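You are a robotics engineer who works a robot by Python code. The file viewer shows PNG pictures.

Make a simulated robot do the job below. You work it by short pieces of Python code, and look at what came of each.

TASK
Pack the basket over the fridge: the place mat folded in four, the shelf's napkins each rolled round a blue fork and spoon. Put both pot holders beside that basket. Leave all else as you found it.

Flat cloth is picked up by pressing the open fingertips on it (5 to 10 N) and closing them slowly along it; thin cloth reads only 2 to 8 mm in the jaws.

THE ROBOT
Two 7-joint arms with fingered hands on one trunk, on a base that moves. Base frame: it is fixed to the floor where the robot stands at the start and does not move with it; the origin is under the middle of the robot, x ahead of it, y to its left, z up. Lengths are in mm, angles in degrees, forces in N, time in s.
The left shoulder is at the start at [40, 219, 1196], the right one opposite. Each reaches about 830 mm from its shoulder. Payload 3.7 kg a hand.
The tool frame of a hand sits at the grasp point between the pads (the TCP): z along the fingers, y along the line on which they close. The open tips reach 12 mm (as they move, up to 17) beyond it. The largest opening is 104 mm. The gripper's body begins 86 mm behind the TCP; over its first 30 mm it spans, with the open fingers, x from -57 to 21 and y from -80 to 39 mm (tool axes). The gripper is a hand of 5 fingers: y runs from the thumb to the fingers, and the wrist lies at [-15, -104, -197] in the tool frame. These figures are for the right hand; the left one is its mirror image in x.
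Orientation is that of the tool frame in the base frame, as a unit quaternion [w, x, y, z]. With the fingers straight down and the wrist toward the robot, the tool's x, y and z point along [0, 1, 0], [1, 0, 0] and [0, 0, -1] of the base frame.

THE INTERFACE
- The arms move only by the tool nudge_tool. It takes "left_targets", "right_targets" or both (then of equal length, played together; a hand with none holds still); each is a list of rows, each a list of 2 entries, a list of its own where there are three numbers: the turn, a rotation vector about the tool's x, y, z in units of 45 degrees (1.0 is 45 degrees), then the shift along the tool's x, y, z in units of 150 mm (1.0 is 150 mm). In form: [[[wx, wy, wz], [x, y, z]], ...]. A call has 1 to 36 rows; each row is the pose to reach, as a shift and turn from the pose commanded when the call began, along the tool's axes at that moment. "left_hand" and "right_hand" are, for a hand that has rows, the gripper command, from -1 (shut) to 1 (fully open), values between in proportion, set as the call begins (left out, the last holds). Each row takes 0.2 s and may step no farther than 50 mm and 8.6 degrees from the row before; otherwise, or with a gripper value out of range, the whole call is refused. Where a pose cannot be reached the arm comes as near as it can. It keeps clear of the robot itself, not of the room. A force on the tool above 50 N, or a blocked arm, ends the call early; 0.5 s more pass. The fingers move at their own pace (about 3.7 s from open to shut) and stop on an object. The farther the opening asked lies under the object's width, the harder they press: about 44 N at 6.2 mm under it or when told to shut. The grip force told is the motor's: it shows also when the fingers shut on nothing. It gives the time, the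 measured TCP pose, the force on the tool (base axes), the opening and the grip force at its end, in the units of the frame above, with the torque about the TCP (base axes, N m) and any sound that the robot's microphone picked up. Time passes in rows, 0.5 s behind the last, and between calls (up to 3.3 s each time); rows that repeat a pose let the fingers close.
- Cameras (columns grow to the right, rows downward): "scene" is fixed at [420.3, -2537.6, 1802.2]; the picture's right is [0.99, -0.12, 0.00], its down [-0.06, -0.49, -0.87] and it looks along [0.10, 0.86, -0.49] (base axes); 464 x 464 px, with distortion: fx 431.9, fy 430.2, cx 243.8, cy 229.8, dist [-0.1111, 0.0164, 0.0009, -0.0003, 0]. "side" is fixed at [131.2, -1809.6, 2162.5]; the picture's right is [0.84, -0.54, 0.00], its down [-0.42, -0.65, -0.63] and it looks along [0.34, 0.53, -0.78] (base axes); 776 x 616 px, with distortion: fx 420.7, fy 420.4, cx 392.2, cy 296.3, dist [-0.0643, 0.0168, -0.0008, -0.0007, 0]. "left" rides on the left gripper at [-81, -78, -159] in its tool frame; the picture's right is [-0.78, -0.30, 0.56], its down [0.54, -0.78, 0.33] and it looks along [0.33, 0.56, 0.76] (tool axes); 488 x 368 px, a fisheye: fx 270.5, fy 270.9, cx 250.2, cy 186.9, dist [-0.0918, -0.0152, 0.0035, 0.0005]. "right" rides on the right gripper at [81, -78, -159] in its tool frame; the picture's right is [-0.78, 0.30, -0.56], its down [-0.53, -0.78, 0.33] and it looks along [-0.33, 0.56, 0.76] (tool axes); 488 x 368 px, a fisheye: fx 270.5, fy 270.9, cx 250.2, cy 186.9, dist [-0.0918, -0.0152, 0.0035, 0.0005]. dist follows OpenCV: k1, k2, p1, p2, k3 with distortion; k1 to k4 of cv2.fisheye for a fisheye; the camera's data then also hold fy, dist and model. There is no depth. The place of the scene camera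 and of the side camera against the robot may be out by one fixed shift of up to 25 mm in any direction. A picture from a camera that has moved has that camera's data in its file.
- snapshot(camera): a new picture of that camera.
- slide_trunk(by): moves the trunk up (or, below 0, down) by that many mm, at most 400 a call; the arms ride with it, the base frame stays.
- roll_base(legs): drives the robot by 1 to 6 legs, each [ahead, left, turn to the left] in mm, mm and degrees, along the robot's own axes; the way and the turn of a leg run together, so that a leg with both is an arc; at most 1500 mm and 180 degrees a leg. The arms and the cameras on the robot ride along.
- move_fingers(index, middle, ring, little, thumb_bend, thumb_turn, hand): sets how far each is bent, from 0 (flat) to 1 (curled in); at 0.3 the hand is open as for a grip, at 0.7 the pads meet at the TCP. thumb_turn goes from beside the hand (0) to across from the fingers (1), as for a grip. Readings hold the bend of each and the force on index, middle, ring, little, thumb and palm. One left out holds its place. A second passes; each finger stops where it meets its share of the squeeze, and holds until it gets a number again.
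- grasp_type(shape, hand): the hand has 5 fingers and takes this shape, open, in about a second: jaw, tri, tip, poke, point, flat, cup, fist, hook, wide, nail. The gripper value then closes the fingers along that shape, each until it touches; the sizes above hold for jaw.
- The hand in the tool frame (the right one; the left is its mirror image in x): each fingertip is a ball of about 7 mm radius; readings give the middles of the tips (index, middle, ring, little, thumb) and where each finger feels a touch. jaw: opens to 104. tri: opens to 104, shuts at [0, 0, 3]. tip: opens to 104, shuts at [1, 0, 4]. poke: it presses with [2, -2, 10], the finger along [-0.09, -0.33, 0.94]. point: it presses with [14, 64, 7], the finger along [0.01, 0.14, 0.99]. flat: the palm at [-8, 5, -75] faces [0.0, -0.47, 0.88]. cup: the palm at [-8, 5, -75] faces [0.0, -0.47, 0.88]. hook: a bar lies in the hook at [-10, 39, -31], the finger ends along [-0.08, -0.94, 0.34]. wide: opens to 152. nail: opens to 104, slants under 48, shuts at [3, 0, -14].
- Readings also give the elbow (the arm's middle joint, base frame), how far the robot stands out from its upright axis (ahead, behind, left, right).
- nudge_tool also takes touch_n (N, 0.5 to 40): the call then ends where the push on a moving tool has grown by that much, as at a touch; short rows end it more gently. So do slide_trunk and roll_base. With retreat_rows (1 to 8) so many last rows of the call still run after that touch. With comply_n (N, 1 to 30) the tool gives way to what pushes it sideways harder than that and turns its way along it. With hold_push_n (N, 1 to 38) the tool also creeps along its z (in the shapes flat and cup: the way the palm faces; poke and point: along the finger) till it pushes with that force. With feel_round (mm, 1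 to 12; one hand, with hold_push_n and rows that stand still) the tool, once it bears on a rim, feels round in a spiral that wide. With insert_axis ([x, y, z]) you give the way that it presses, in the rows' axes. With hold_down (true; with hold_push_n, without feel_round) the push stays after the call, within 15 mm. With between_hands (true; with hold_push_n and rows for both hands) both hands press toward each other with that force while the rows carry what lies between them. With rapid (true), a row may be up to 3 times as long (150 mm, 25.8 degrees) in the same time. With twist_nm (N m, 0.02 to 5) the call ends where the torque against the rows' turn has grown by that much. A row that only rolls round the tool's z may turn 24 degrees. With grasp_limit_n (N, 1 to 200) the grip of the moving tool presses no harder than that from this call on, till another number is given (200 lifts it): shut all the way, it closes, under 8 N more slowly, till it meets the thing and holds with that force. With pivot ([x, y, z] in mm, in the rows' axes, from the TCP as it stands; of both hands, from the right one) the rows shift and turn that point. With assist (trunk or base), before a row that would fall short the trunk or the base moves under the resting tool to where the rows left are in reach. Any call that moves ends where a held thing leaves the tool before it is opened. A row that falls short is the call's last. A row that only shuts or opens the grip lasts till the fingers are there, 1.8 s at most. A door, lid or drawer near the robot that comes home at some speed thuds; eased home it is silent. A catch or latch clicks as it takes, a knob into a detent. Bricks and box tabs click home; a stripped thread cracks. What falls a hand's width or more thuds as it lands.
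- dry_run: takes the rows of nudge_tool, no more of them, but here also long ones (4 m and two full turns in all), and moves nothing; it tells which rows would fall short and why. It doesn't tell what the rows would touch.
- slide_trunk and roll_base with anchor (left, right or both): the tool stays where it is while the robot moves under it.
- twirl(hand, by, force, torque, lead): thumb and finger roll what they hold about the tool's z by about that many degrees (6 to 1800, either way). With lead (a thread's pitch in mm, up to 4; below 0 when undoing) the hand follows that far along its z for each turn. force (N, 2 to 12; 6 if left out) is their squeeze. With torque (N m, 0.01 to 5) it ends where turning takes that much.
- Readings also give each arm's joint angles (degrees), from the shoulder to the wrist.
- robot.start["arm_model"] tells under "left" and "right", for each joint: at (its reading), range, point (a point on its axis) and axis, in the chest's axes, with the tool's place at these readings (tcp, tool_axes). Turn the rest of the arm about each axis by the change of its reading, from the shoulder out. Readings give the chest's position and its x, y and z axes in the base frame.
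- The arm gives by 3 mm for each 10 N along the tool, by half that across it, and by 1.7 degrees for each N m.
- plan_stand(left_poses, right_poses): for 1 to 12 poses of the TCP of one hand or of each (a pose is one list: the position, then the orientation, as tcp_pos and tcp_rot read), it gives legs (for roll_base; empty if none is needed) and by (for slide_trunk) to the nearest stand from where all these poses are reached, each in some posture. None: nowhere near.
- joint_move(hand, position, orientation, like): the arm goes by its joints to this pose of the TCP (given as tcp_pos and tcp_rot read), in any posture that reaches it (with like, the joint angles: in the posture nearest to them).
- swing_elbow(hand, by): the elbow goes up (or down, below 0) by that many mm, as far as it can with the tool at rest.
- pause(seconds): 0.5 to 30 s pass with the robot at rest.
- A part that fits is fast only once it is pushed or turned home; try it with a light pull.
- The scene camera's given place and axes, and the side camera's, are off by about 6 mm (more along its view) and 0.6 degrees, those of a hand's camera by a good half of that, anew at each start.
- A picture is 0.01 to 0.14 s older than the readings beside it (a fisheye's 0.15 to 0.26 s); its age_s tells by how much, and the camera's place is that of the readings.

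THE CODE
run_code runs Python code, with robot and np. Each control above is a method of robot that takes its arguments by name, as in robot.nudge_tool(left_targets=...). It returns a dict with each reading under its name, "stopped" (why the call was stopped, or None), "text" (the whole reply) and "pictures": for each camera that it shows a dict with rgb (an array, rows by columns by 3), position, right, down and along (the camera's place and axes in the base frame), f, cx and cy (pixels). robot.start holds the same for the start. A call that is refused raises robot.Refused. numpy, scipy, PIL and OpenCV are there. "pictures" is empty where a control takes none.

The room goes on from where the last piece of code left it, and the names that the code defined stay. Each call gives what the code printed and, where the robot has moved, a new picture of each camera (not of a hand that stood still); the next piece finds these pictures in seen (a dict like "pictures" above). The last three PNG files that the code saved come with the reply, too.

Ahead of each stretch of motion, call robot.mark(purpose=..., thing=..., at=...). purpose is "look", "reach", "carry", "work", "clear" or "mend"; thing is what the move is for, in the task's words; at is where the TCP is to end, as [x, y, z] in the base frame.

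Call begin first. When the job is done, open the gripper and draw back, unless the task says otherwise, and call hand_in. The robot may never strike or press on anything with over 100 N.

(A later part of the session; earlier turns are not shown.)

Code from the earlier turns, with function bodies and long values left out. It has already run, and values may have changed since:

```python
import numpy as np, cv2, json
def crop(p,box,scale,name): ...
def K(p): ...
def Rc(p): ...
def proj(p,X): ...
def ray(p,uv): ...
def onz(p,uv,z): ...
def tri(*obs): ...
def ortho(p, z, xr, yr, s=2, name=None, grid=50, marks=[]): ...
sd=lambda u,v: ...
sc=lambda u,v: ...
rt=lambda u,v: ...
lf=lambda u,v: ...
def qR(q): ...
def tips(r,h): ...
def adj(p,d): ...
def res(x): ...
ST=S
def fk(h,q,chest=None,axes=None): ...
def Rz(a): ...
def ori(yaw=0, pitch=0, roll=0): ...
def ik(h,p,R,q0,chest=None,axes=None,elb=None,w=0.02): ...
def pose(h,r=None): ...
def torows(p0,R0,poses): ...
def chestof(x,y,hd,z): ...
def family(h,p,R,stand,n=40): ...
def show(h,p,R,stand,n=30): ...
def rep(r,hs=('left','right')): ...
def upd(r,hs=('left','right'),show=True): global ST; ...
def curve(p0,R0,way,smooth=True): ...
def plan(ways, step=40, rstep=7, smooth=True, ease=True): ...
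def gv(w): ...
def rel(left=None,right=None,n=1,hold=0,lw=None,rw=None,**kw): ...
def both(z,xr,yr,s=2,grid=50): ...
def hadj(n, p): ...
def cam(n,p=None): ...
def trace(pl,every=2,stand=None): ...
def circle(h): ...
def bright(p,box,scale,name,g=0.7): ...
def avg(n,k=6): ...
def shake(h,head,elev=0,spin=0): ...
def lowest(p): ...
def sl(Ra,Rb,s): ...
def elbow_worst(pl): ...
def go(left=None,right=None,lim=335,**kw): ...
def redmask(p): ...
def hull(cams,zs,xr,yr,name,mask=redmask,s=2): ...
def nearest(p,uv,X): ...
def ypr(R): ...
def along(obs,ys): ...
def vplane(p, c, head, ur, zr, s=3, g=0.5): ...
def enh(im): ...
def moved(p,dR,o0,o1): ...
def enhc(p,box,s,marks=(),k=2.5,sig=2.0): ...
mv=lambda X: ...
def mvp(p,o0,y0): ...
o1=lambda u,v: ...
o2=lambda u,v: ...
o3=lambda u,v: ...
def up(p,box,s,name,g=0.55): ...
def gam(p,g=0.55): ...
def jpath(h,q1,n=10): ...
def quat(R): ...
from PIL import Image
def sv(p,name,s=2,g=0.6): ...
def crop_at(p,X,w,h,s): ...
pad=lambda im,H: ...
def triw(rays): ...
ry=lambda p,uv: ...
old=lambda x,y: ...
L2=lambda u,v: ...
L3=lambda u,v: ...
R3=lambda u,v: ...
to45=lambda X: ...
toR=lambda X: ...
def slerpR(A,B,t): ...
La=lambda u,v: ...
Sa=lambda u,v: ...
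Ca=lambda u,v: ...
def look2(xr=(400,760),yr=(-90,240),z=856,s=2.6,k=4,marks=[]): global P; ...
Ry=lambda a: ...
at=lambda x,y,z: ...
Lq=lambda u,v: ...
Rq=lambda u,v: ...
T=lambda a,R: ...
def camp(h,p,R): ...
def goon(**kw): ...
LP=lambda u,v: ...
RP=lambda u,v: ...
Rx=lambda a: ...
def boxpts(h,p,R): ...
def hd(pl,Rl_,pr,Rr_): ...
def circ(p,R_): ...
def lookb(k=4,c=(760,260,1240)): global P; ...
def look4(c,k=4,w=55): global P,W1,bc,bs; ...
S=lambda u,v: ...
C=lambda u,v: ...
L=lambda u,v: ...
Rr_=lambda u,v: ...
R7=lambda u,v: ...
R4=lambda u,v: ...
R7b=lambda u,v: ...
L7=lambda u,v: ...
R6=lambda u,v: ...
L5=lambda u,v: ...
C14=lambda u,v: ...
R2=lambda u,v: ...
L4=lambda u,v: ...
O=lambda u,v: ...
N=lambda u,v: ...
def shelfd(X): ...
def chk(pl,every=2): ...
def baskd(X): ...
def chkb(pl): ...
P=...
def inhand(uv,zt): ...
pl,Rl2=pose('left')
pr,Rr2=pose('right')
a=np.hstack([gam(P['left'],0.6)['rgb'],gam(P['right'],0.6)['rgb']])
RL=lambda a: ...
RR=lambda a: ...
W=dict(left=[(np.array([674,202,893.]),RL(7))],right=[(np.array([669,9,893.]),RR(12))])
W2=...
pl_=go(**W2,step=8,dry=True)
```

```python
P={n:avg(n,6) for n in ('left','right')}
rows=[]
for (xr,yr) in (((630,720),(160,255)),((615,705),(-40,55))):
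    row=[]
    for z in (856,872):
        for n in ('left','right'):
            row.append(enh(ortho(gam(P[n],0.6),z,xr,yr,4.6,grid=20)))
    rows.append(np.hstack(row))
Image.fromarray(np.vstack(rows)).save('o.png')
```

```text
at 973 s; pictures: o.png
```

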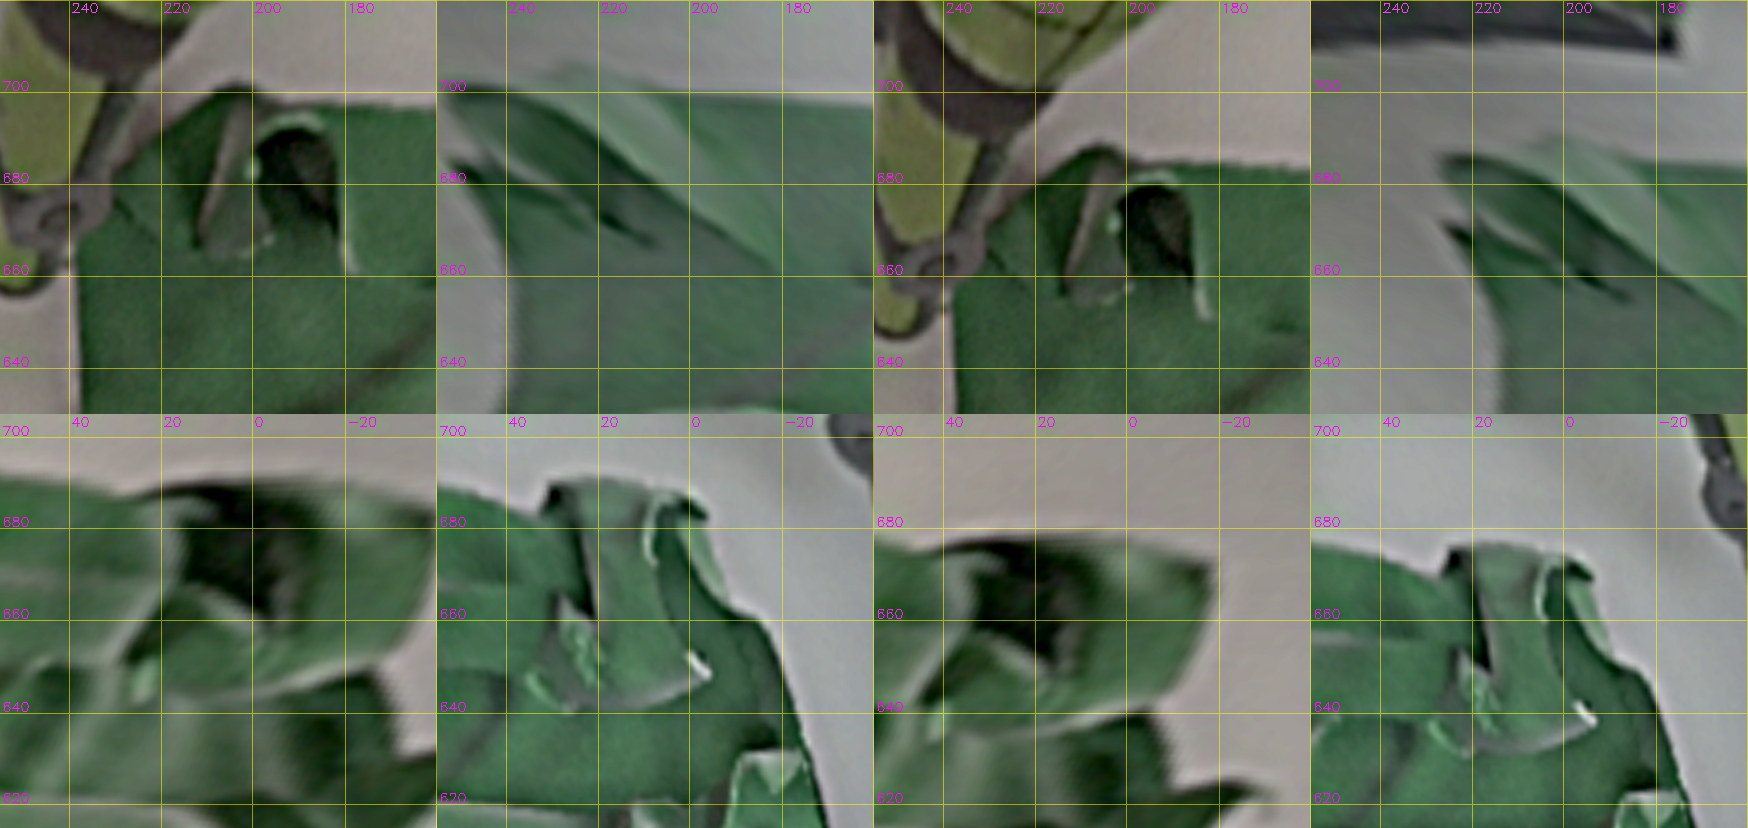

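```python
robot.mark(purpose='reach',thing='green napkin',at=[672,204,867])
W=dict(left=[(np.array([672,203,895.]),RL(7))],right=[(np.array([662,10,896.]),RR(11))])
r=go(**W,step=3,lw=44,rw=42,hold=4,ease=False)
W=dict(left=[(np.array([673,203,867.]),RL(7))],right=[(np.array([662,10,868.5]),RR(11))])
r=go(**W,step=10)
tp=np.vstack([tips(ST,'left')[[0,1,2,4]],tips(ST,'right')[[0,1,2,4]]]); print(tp.round())
P={n:avg(n,4) for n in ('left','right')}
a=np.hstack([gam(P['left'],0.6)['rgb'],gam(P['right'],0.6)['rgb']]); Image.fromarray(a).resize((1952,736),Image.BICUBIC).save('h.png')
```

```text
t 976.5 stopped: None
  left [671.9 202.5 895. ] ypr [-70.3   4.2   6.7] F [-0.4, -0.5, 0.4] w 43.5 g 0.1 ff [0.0, 0.0, 0.0, 0.0, 0.0, 0.0] 
      q [ 56.  33. -22.  39.  77. -82. -88.] elb [338.0, 231.0, 1089.9]
  right [661.7  10.2 895.2] ypr [ 69.7   6.1 -10.4] F [-0.2, 0.3, 0.4] w 41.7 g 0.0 ff [0.0, 0.0, 0.1, 0.0, 0.0, 0.1] 
      q [ 73.  -6. -87.  45.  80. -37. -24.] elb [403.0, -318.0, 1133.0]
  base [61.6, -153.8, -0.2] chest z 1224.7 ["left joints allow a turn about the tool's z of: [10.0, -200.0]", "right joints allow a turn about the tool's z of: [0.0, -10.0]", 'stops so far: 1']
t 977.8 stopped: None
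  left [673.5 203.5 866.9] ypr [-70.4   4.6   6.8] F [-0.4, -0.3, 0.6] w 43.5 g 0.0 ff [0.1, 0.0, 0.0, 0.0, 0.0, 0.0] 
      q [ 57.  31. -22.  32.  77. -80. -93.] elb [343.9, 221.2, 1090.0]
  right [662.1   9.6 868.2] ypr [ 69.6   6.  -10.4] F [0.1, -0.1, 0.7] w 41.7 g 0.0 ff [0.0, 0.0, 0.0, 0.0, 0.1, 0.0] 
      q [ 70.  -8. -86.  40.  81. -35. -29.] elb [396.1, -308.1, 1118.0]
  base [61.6, -153.8, -0.2] chest z 1224.7 ["left joints allow a turn about the tool's z of: [0.0, -190.0]", "right joints allow a turn about the tool's z of: [0.0, 0.0]", 'stops so far: 1']
[[678. 174. 865.]
 [694. 180. 866.]
 [709. 184. 872.]
 [664. 231. 862.]
 [667.  38. 866.]
 [682.  32. 869.]
 [697.  27. 876.]
 [653. -17. 862.]]
at 978 s; pictures: scene, right, left, side, h.png
```

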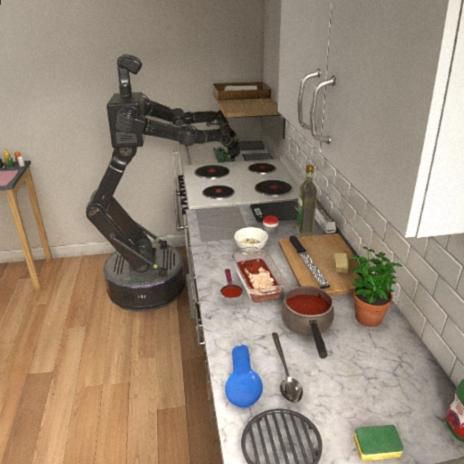

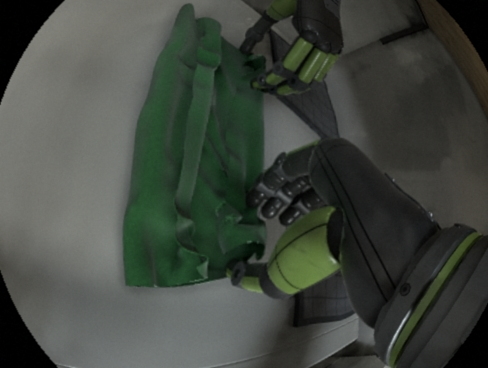

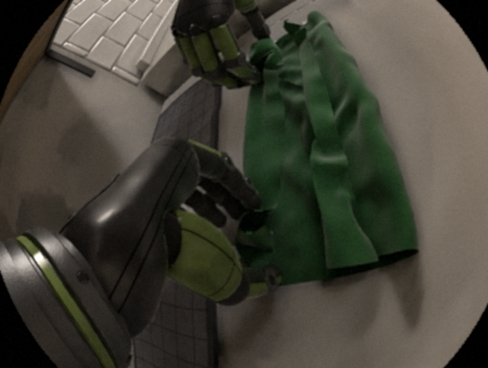

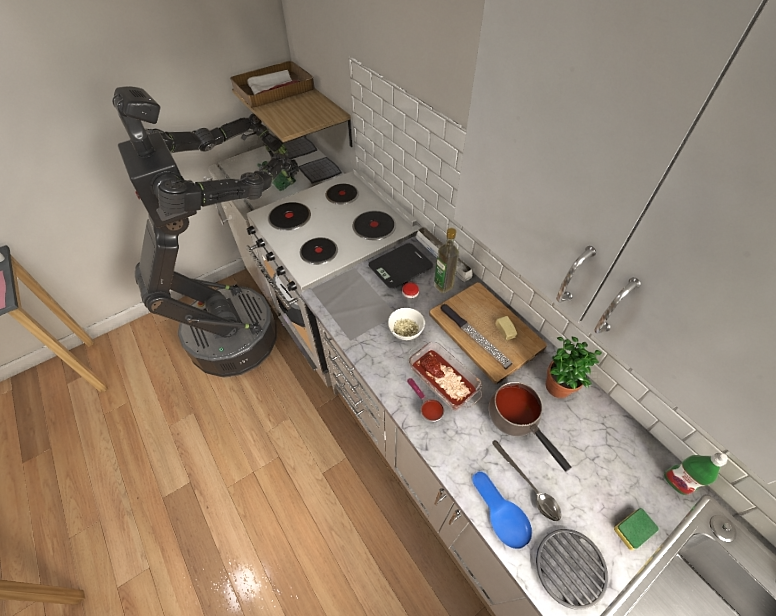

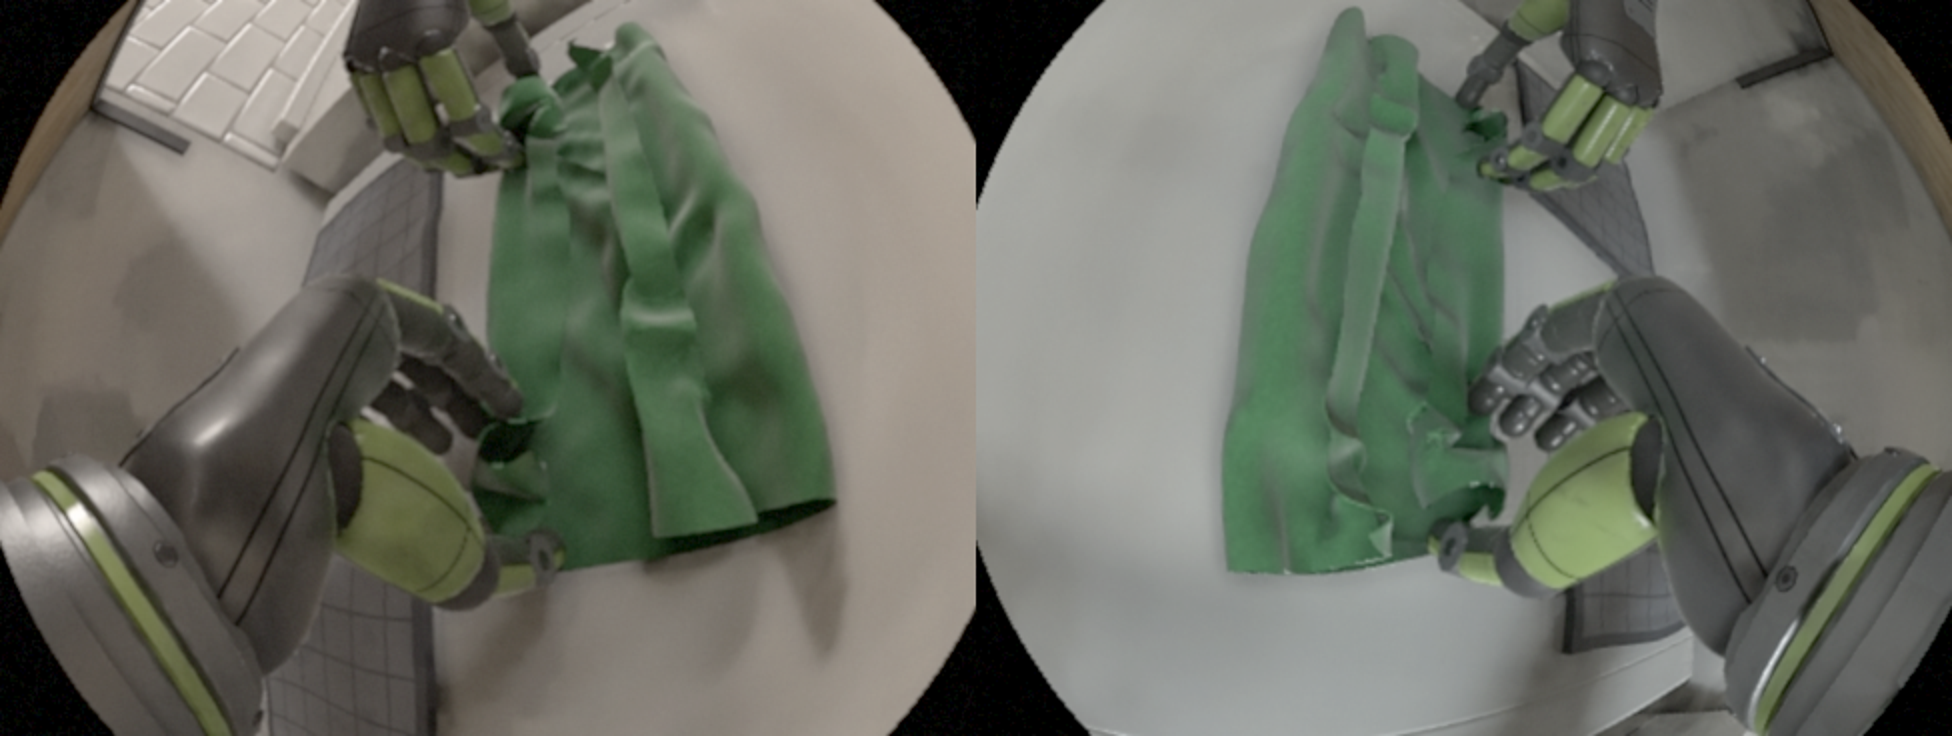

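```python
r=rel(left=(0,0,0),right=(0,0,0),hold=6,lw=0,rw=0)
robot.mark(purpose='work',thing='green napkin',at=[672,199,910])
pl,Rl=pose('left'); pr,Rr=pose('right')
W=dict(left=[(np.array([678,201,886.]),Rl),(np.array([672,199,910.]),Rl)],right=[(np.array([668,11,886.]),Rr),(np.array([664,12,908.]),Rr)])
r=go(**W,step=9)
look2((540,770),(-70,270),862,2.4)
a=np.hstack([gam(P['left'],0.6)['rgb'],gam(P['right'],0.6)['rgb']]); Image.fromarray(a).resize((1952,736),Image.BICUBIC).save('h.png')
```

```text
t 981.3 stopped: None
  left [673.7 202.9 867.5] ypr [-70.4   4.6   6.8] F [-0.4, -0.5, 0.6] w 0.0 g 44.5 ff [0.0, 0.1, 0.1, 0.1, 0.0, 0.1] 
      q [ 57.  31. -22.  32.  77. -80. -93.] elb [343.9, 221.2, 1090.0]
  right [662.1   9.7 868.4] ypr [ 69.6   6.  -10.4] F [0.1, 0.1, 1.0] w 0.0 g 43.9 ff [0.0, 0.1, 0.0, 0.0, 0.1, 0.0] 
      q [ 70.  -8. -86.  40.  81. -35. -29.] elb [396.1, -308.1, 1118.0]
  base [61.6, -153.8, -0.2] chest z 1224.7 ["left joints allow a turn about the tool's z of: [0.0, -190.0]", "right joints allow a turn about the tool's z of: [0.0, 0.0]", 'stops so far: 1']
t 983.2 stopped: None
  left [671.8 198.7 909.3] ypr [-70.3   4.6   6.8] F [-0.4, -0.3, 0.2] w 0.0 g 44.1 ff [0.0, 0.0, 0.0, 0.0, 0.0, 0.0] 
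      q [ 56.  34. -21.  42.  77. -83. -85.] elb [335.2, 234.0, 1090.0]
  right [664.4  12.4 908.5] ypr [ 69.7   5.9 -10.3] F [-0.1, 0.3, 0.3] w 0.0 g 44.1 ff [0.0, 0.0, 0.0, 0.1, 0.1, 0.0] 
      q [ 74.  -7. -88.  45.  82. -38. -24.] elb [405.0, -315.9, 1142.0]
  base [61.6, -153.8, -0.2] chest z 1225.2 ["left joints allow a turn about the tool's z of: [10.0, -200.0]", "right joints allow a turn about the tool's z of: [0.0, -10.0]", 'stops so far: 1']
at 983 s; pictures: scene, right, left, side, o.png, h.png
```

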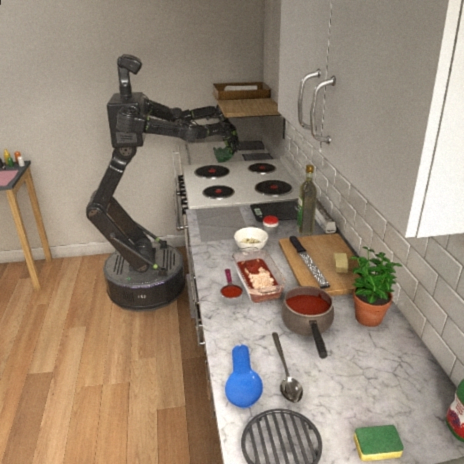

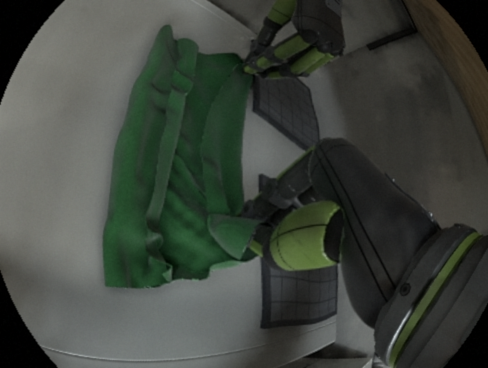

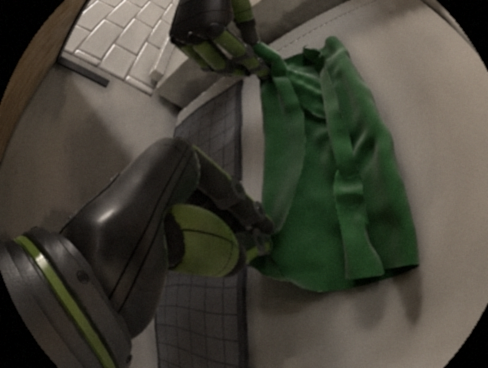

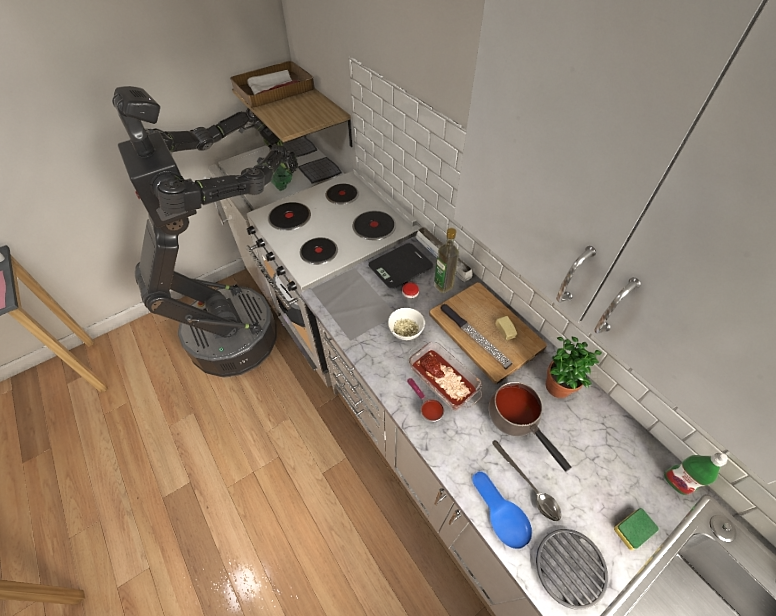

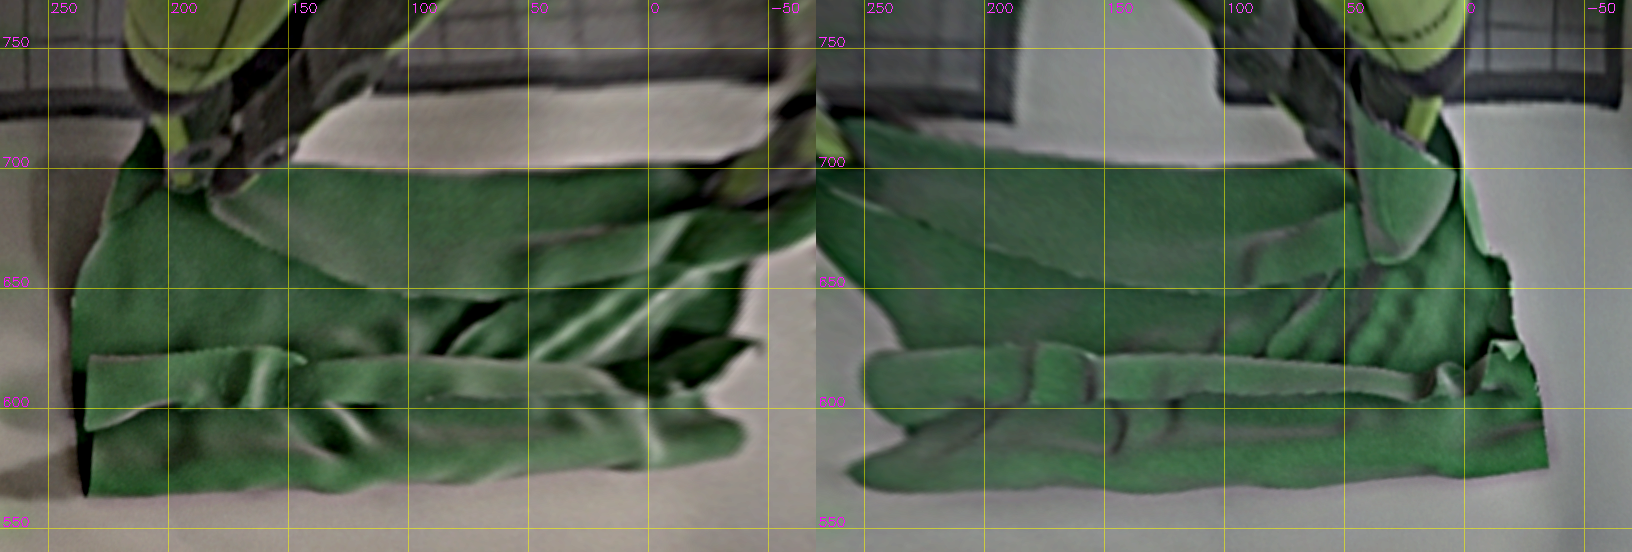

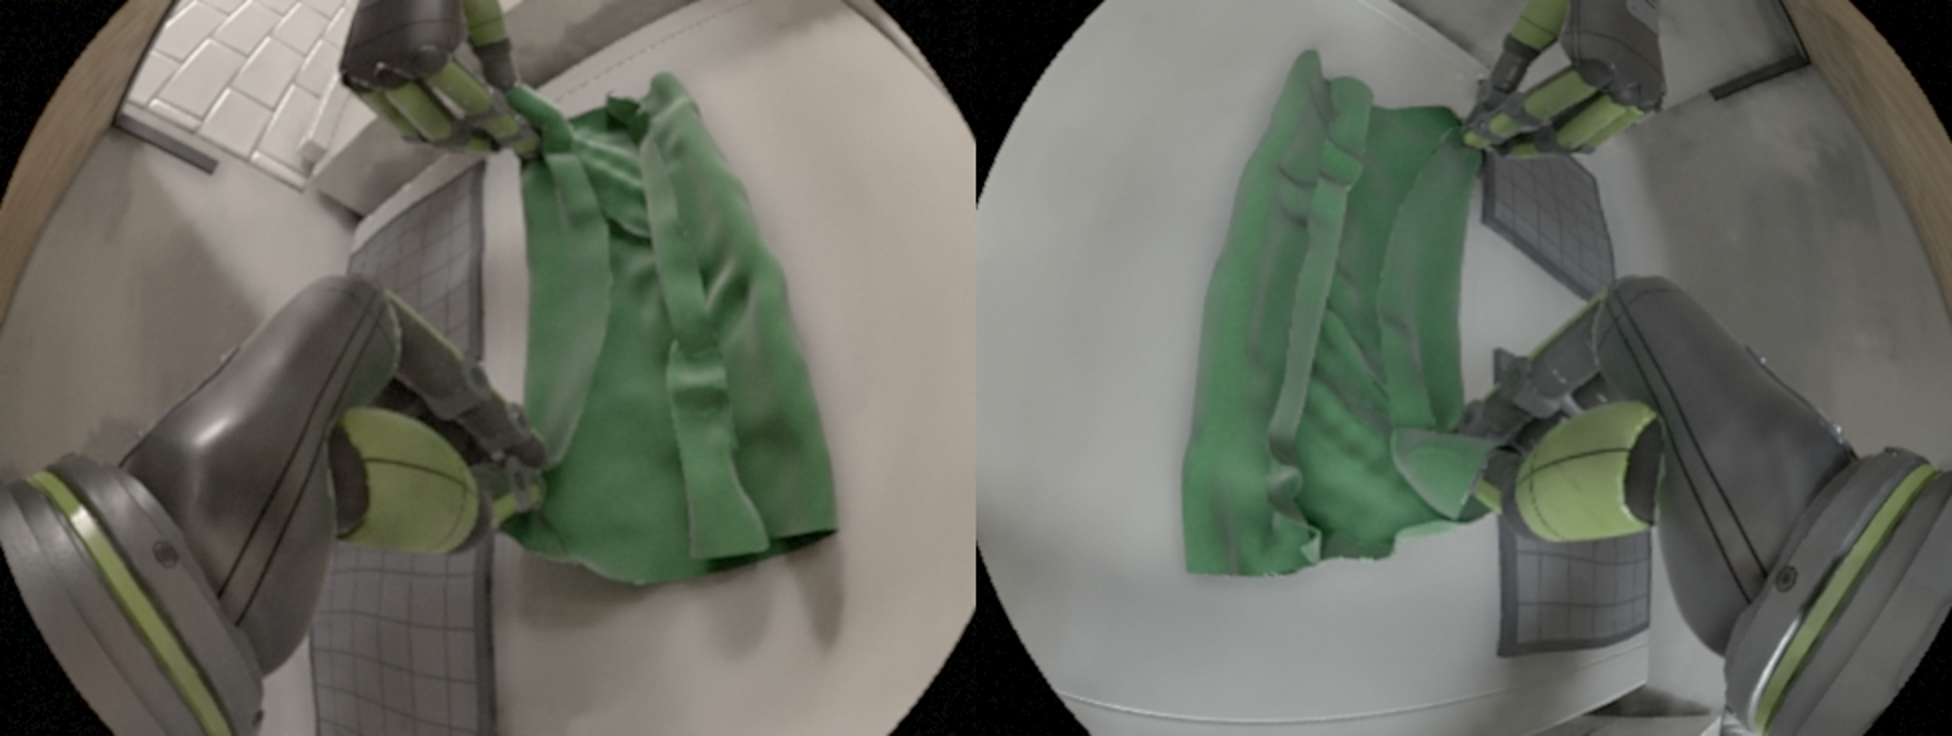

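```python
robot.mark(purpose='work',thing='green napkin',at=[640,200,940])
W=dict(left=[(np.array([660,200,928.]),RL(12)),(np.array([638,200,942.]),RL(15))],right=[(np.array([655,10,924.]),RR(14)),(np.array([636,9,935.]),RR(15))])
pl_=go(**W,step=9,dry=True); chk(pl_,2)
```

```text
7 rows: every row is in reach
l [670. 199. 913.] [ 55.  34. -21.  44.  77. -83. -85.] 0.0 E [ 335.  238. 1087.] W [ 619.  309. 1101.] shelf 44 18 zmin 932
l [661. 200. 927.] [ 50.  37. -19.  54.  79. -82. -82.] 0.0 E [ 314.  253. 1074.] W [ 599.  310. 1111.] shelf 33 8 zmin 945
l [649. 200. 937.] [ 45.  40. -16.  62.  80. -81. -79.] 0.0 E [ 295.  265. 1064.] W [ 580.  310. 1119.] shelf 26 2 zmin 954
l [638. 200. 942.] [ 42.  41. -15.  68.  81. -81. -77.] 0.0 E [ 281.  273. 1058.] W [ 565.  310. 1123.] shelf 32 5 zmin 959
r [663.  12. 912.] [ 74.  -7. -88.  45.  82. -38. -23.] 0.0 E [ 408. -315. 1142.] W [ 599.  -98. 1096.] shelf 49 25 zmin 930
r [656.  10. 923.] [ 76.  -3. -90.  53.  76. -37. -15.] 0.0 E [ 412. -332. 1149.] W [ 585.  -99. 1105.] shelf 43 20 zmin 941
r [646.   9. 931.] [ 77.  -1. -91.  59.  72. -37.  -9.] 0.0 E [ 415. -344. 1154.] W [ 572. -100. 1112.] shelf 45 20 zmin 949
r [636.   9. 935.] [ 77.   0. -92.  63.  68. -37.  -4.] 0.0 E [ 416. -352. 1156.] W [ 561. -100. 1115.] shelf 45 25 zmin 953
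at 983 s; pictures: scene, side
```

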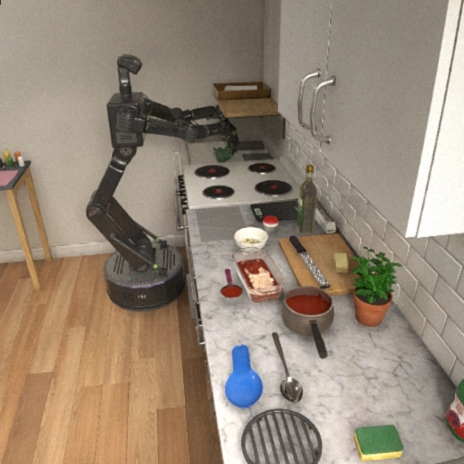

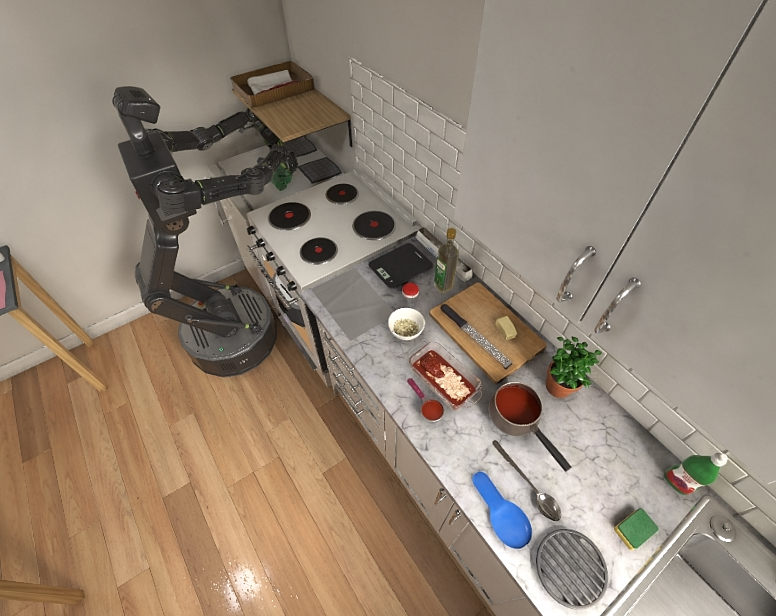

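```python
W=dict(left=[(np.array([660,200,926.]),RL(19)),(np.array([638,200,941.]),RL(24))],right=[(np.array([655,10,923.]),RR(16)),(np.array([636,9,935.]),RR(18))])
pl_=go(**W,step=9,dry=True); chk({'left':pl_['left']},2); print(elbow_worst(pl_))
r=go(**W,step=9)
look2((520,750),(-70,270),862,2.4)
a=np.hstack([gam(P['left'],0.6)['rgb'],gam(P['right'],0.6)['rgb']]); Image.fromarray(a).resize((1952,736),Image.BICUBIC).save('h.png')
```

```text
7 rows: every row is in reach
l [670. 199. 913.] [ 54.  35. -20.  46.  77. -82. -85.] 0.0 E [ 330.  241. 1082.] W [ 615.  309. 1100.] shelf 45 20 zmin 931
l [661. 200. 925.] [ 43.  39. -15.  62.  80. -77. -84.] 0.0 E [ 291.  261. 1055.] W [ 577.  310. 1101.] shelf 45 20 zmin 942
l [648. 200. 935.] [ 38.  41. -12.  70.  82. -75. -83.] 0.0 E [ 269.  272. 1046.] W [ 554.  310. 1106.] shelf 48 24 zmin 951
l [638. 200. 941.] [ 34.  43. -10.  75.  83. -74. -82.] 0.0 E [ 254.  279. 1041.] W [ 537.  310. 1108.] shelf 49 33 zmin 955
278.4290076302598
t 985.2 stopped: None
  left [637.8 200.5 941.6] ypr [-72.7  10.   22.5] F [-0.1, -0.2, 0.5] w 0.0 g 43.8 ff [0.0, 0.1, 0.0, 0.0, 0.1, 0.1] 
      q [ 34.  44. -11.  75.  84. -73. -82.] elb [249.9, 281.0, 1044.9]
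  right [635.7   8.4 934.9] ypr [ 70.3   8.1 -16.6] F [-0.1, 0.2, 0.2] w 0.0 g 44.5 ff [0.0, 0.0, 0.1, 0.0, 0.0, 0.0] 
      q [ 79.   1. -94.  66.  63. -36.   2.] elb [415.2, -360.0, 1161.2]
  base [61.6, -153.8, -0.2] chest z 1224.4 ["left joints allow a turn about the tool's z of: [120.0, -290.0]", "right joints allow a turn about the tool's z of: [100.0, -50.0]", 'stops so far: 1']
at 985 s; pictures: scene, right, left, side, o.png, h.png
```

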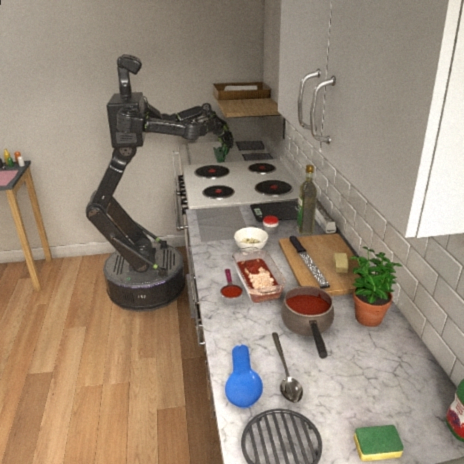

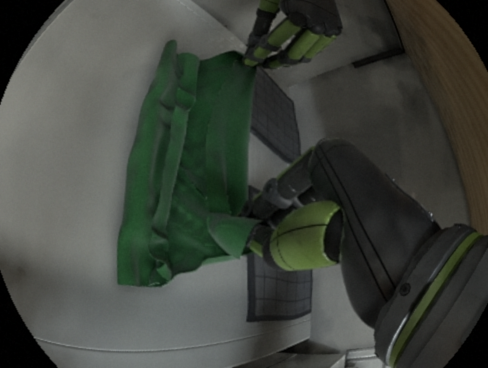

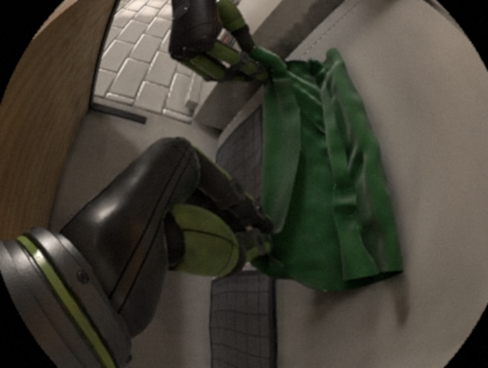

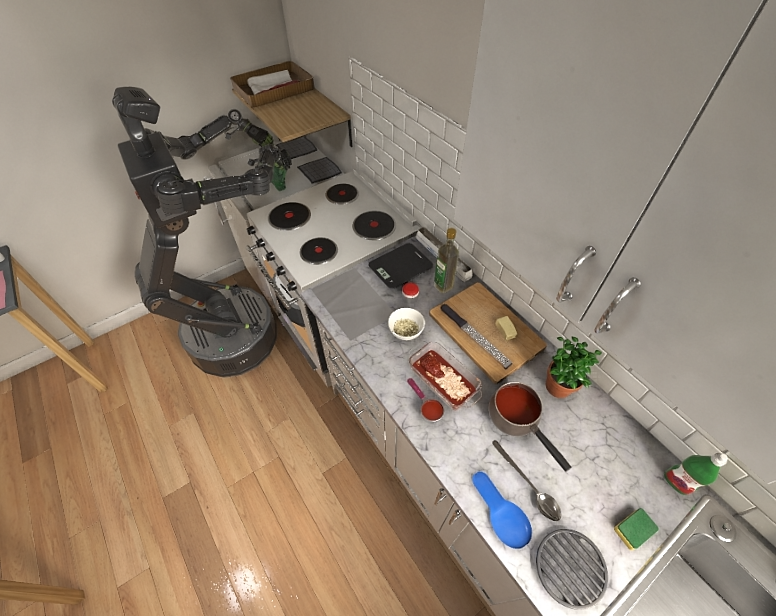

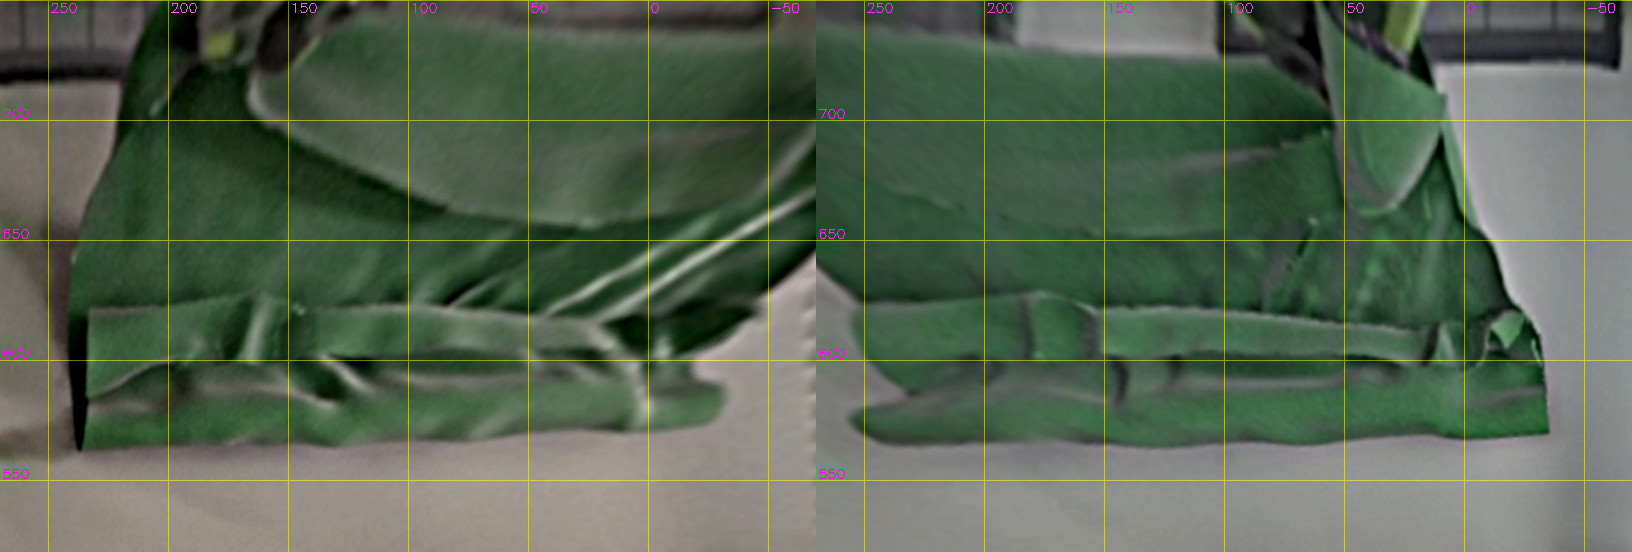

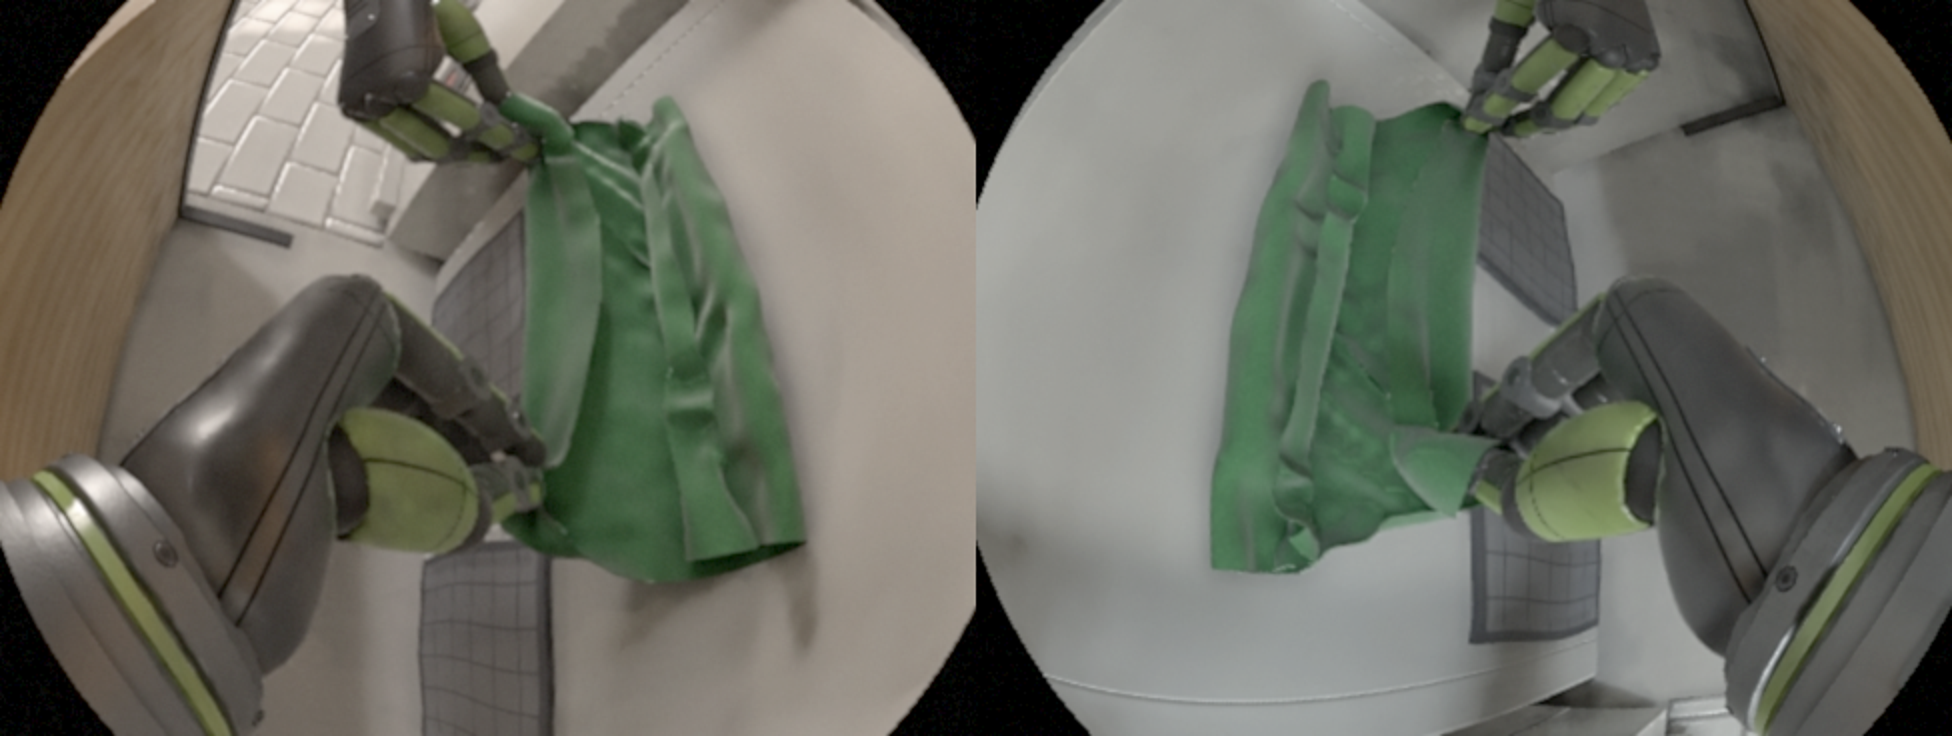

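```python
robot.mark(purpose='work',thing='green napkin',at=[528,200,868])
W=dict(left=[(np.array([605,200,950.]),RL(20)),(np.array([568,200,938.]),RL(13)),(np.array([540,200,908.]),RL(6))],right=[(np.array([605,8,937.]),RR(16)),(np.array([573,8,927.]),RR(10)),(np.array([549,8,903.]),RR(5))])
pl_=go(**W,step=12,dry=True); chk({'left':pl_['left']},3); print(elbow_worst(pl_))
r=go(**W,step=12)
look2((480,710),(-70,270),862,2.4)
a=np.hstack([gam(P['left'],0.6)['rgb'],gam(P['right'],0.6)['rgb']]); Image.fromarray(a).resize((1952,736),Image.BICUBIC).save('h.png')
P2={n:avg(n,4) for n in ('side','scene')}
i1=enhc(gam(P2['side'],0.8),crop_at(P2['side'],(580,100,880),40,40,8),9); i2=enhc(gam(P2['scene'],0.8),crop_at(P2['scene'],(580,100,880),30,30,8),12); h=min(i1.shape[0],i2.shape[0]); Image.fromarray(np.hstack([i1[:h],i2[:h]])).save('s.png')
```

```text
11 rows: every row is in reach
l [633. 200. 944.] [ 34.  44. -11.  75.  84. -74. -81.] 0.0 E [ 251.  284. 1045.] W [ 535.  311. 1112.] shelf 46 32 zmin 958
l [599. 200. 950.] [ 30.  48. -10.  82.  86. -76. -74.] 0.0 E [ 231.  299. 1047.] W [ 514.  310. 1125.] shelf 52 42 zmin 966
l [567. 200. 937.] [ 27.  50. -10.  85.  87. -79. -70.] 0.0 E [ 216.  307. 1049.] W [ 501.  310. 1121.] shelf 67 55 zmin 955
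l [543. 200. 913.] [ 25.  51. -11.  85.  87. -81. -68.] 0.0 E [ 208.  309. 1047.] W [ 496.  310. 1102.] shelf 85 69 zmin 932
l [540. 200. 908.] [ 25.  51. -11.  85.  87. -81. -68.] 0.0 E [ 207.  309. 1046.] W [ 496.  310. 1098.] shelf 88 71 zmin 927
311.0851197833777
t 988.5 stopped: None
  left [541.  199.5 907.9] ypr [-70.1   4.1   5.9] F [-0.2, -0.3, 0.4] w 0.0 g 43.9 ff [0.0, 0.0, 0.1, 0.0, 0.0, 0.1] 
      q [ 24.  51. -11.  86.  87. -81. -67.] elb [204.1, 307.0, 1047.0]
  right [548.8   7.6 903.3] ypr [69.3  4.  -4.7] F [-0.2, 0.5, 0.1] w 0.0 g 44.2 ff [0.0, 0.0, 0.0, 0.0, 0.1, 0.0] 
      q [ 75.   5. -95.  78.  65. -41.  11.] elb [411.0, -379.0, 1142.9]
  base [61.6, -153.8, -0.2] chest z 1224.3 ["left joints allow a turn about the tool's z of: [130.0, -300.0]", "right joints allow a turn about the tool's z of: [100.0, -60.0]", 'stops so far: 1']
at 989 s; pictures: scene, right, left, side, o.png, h.png, s.png
```

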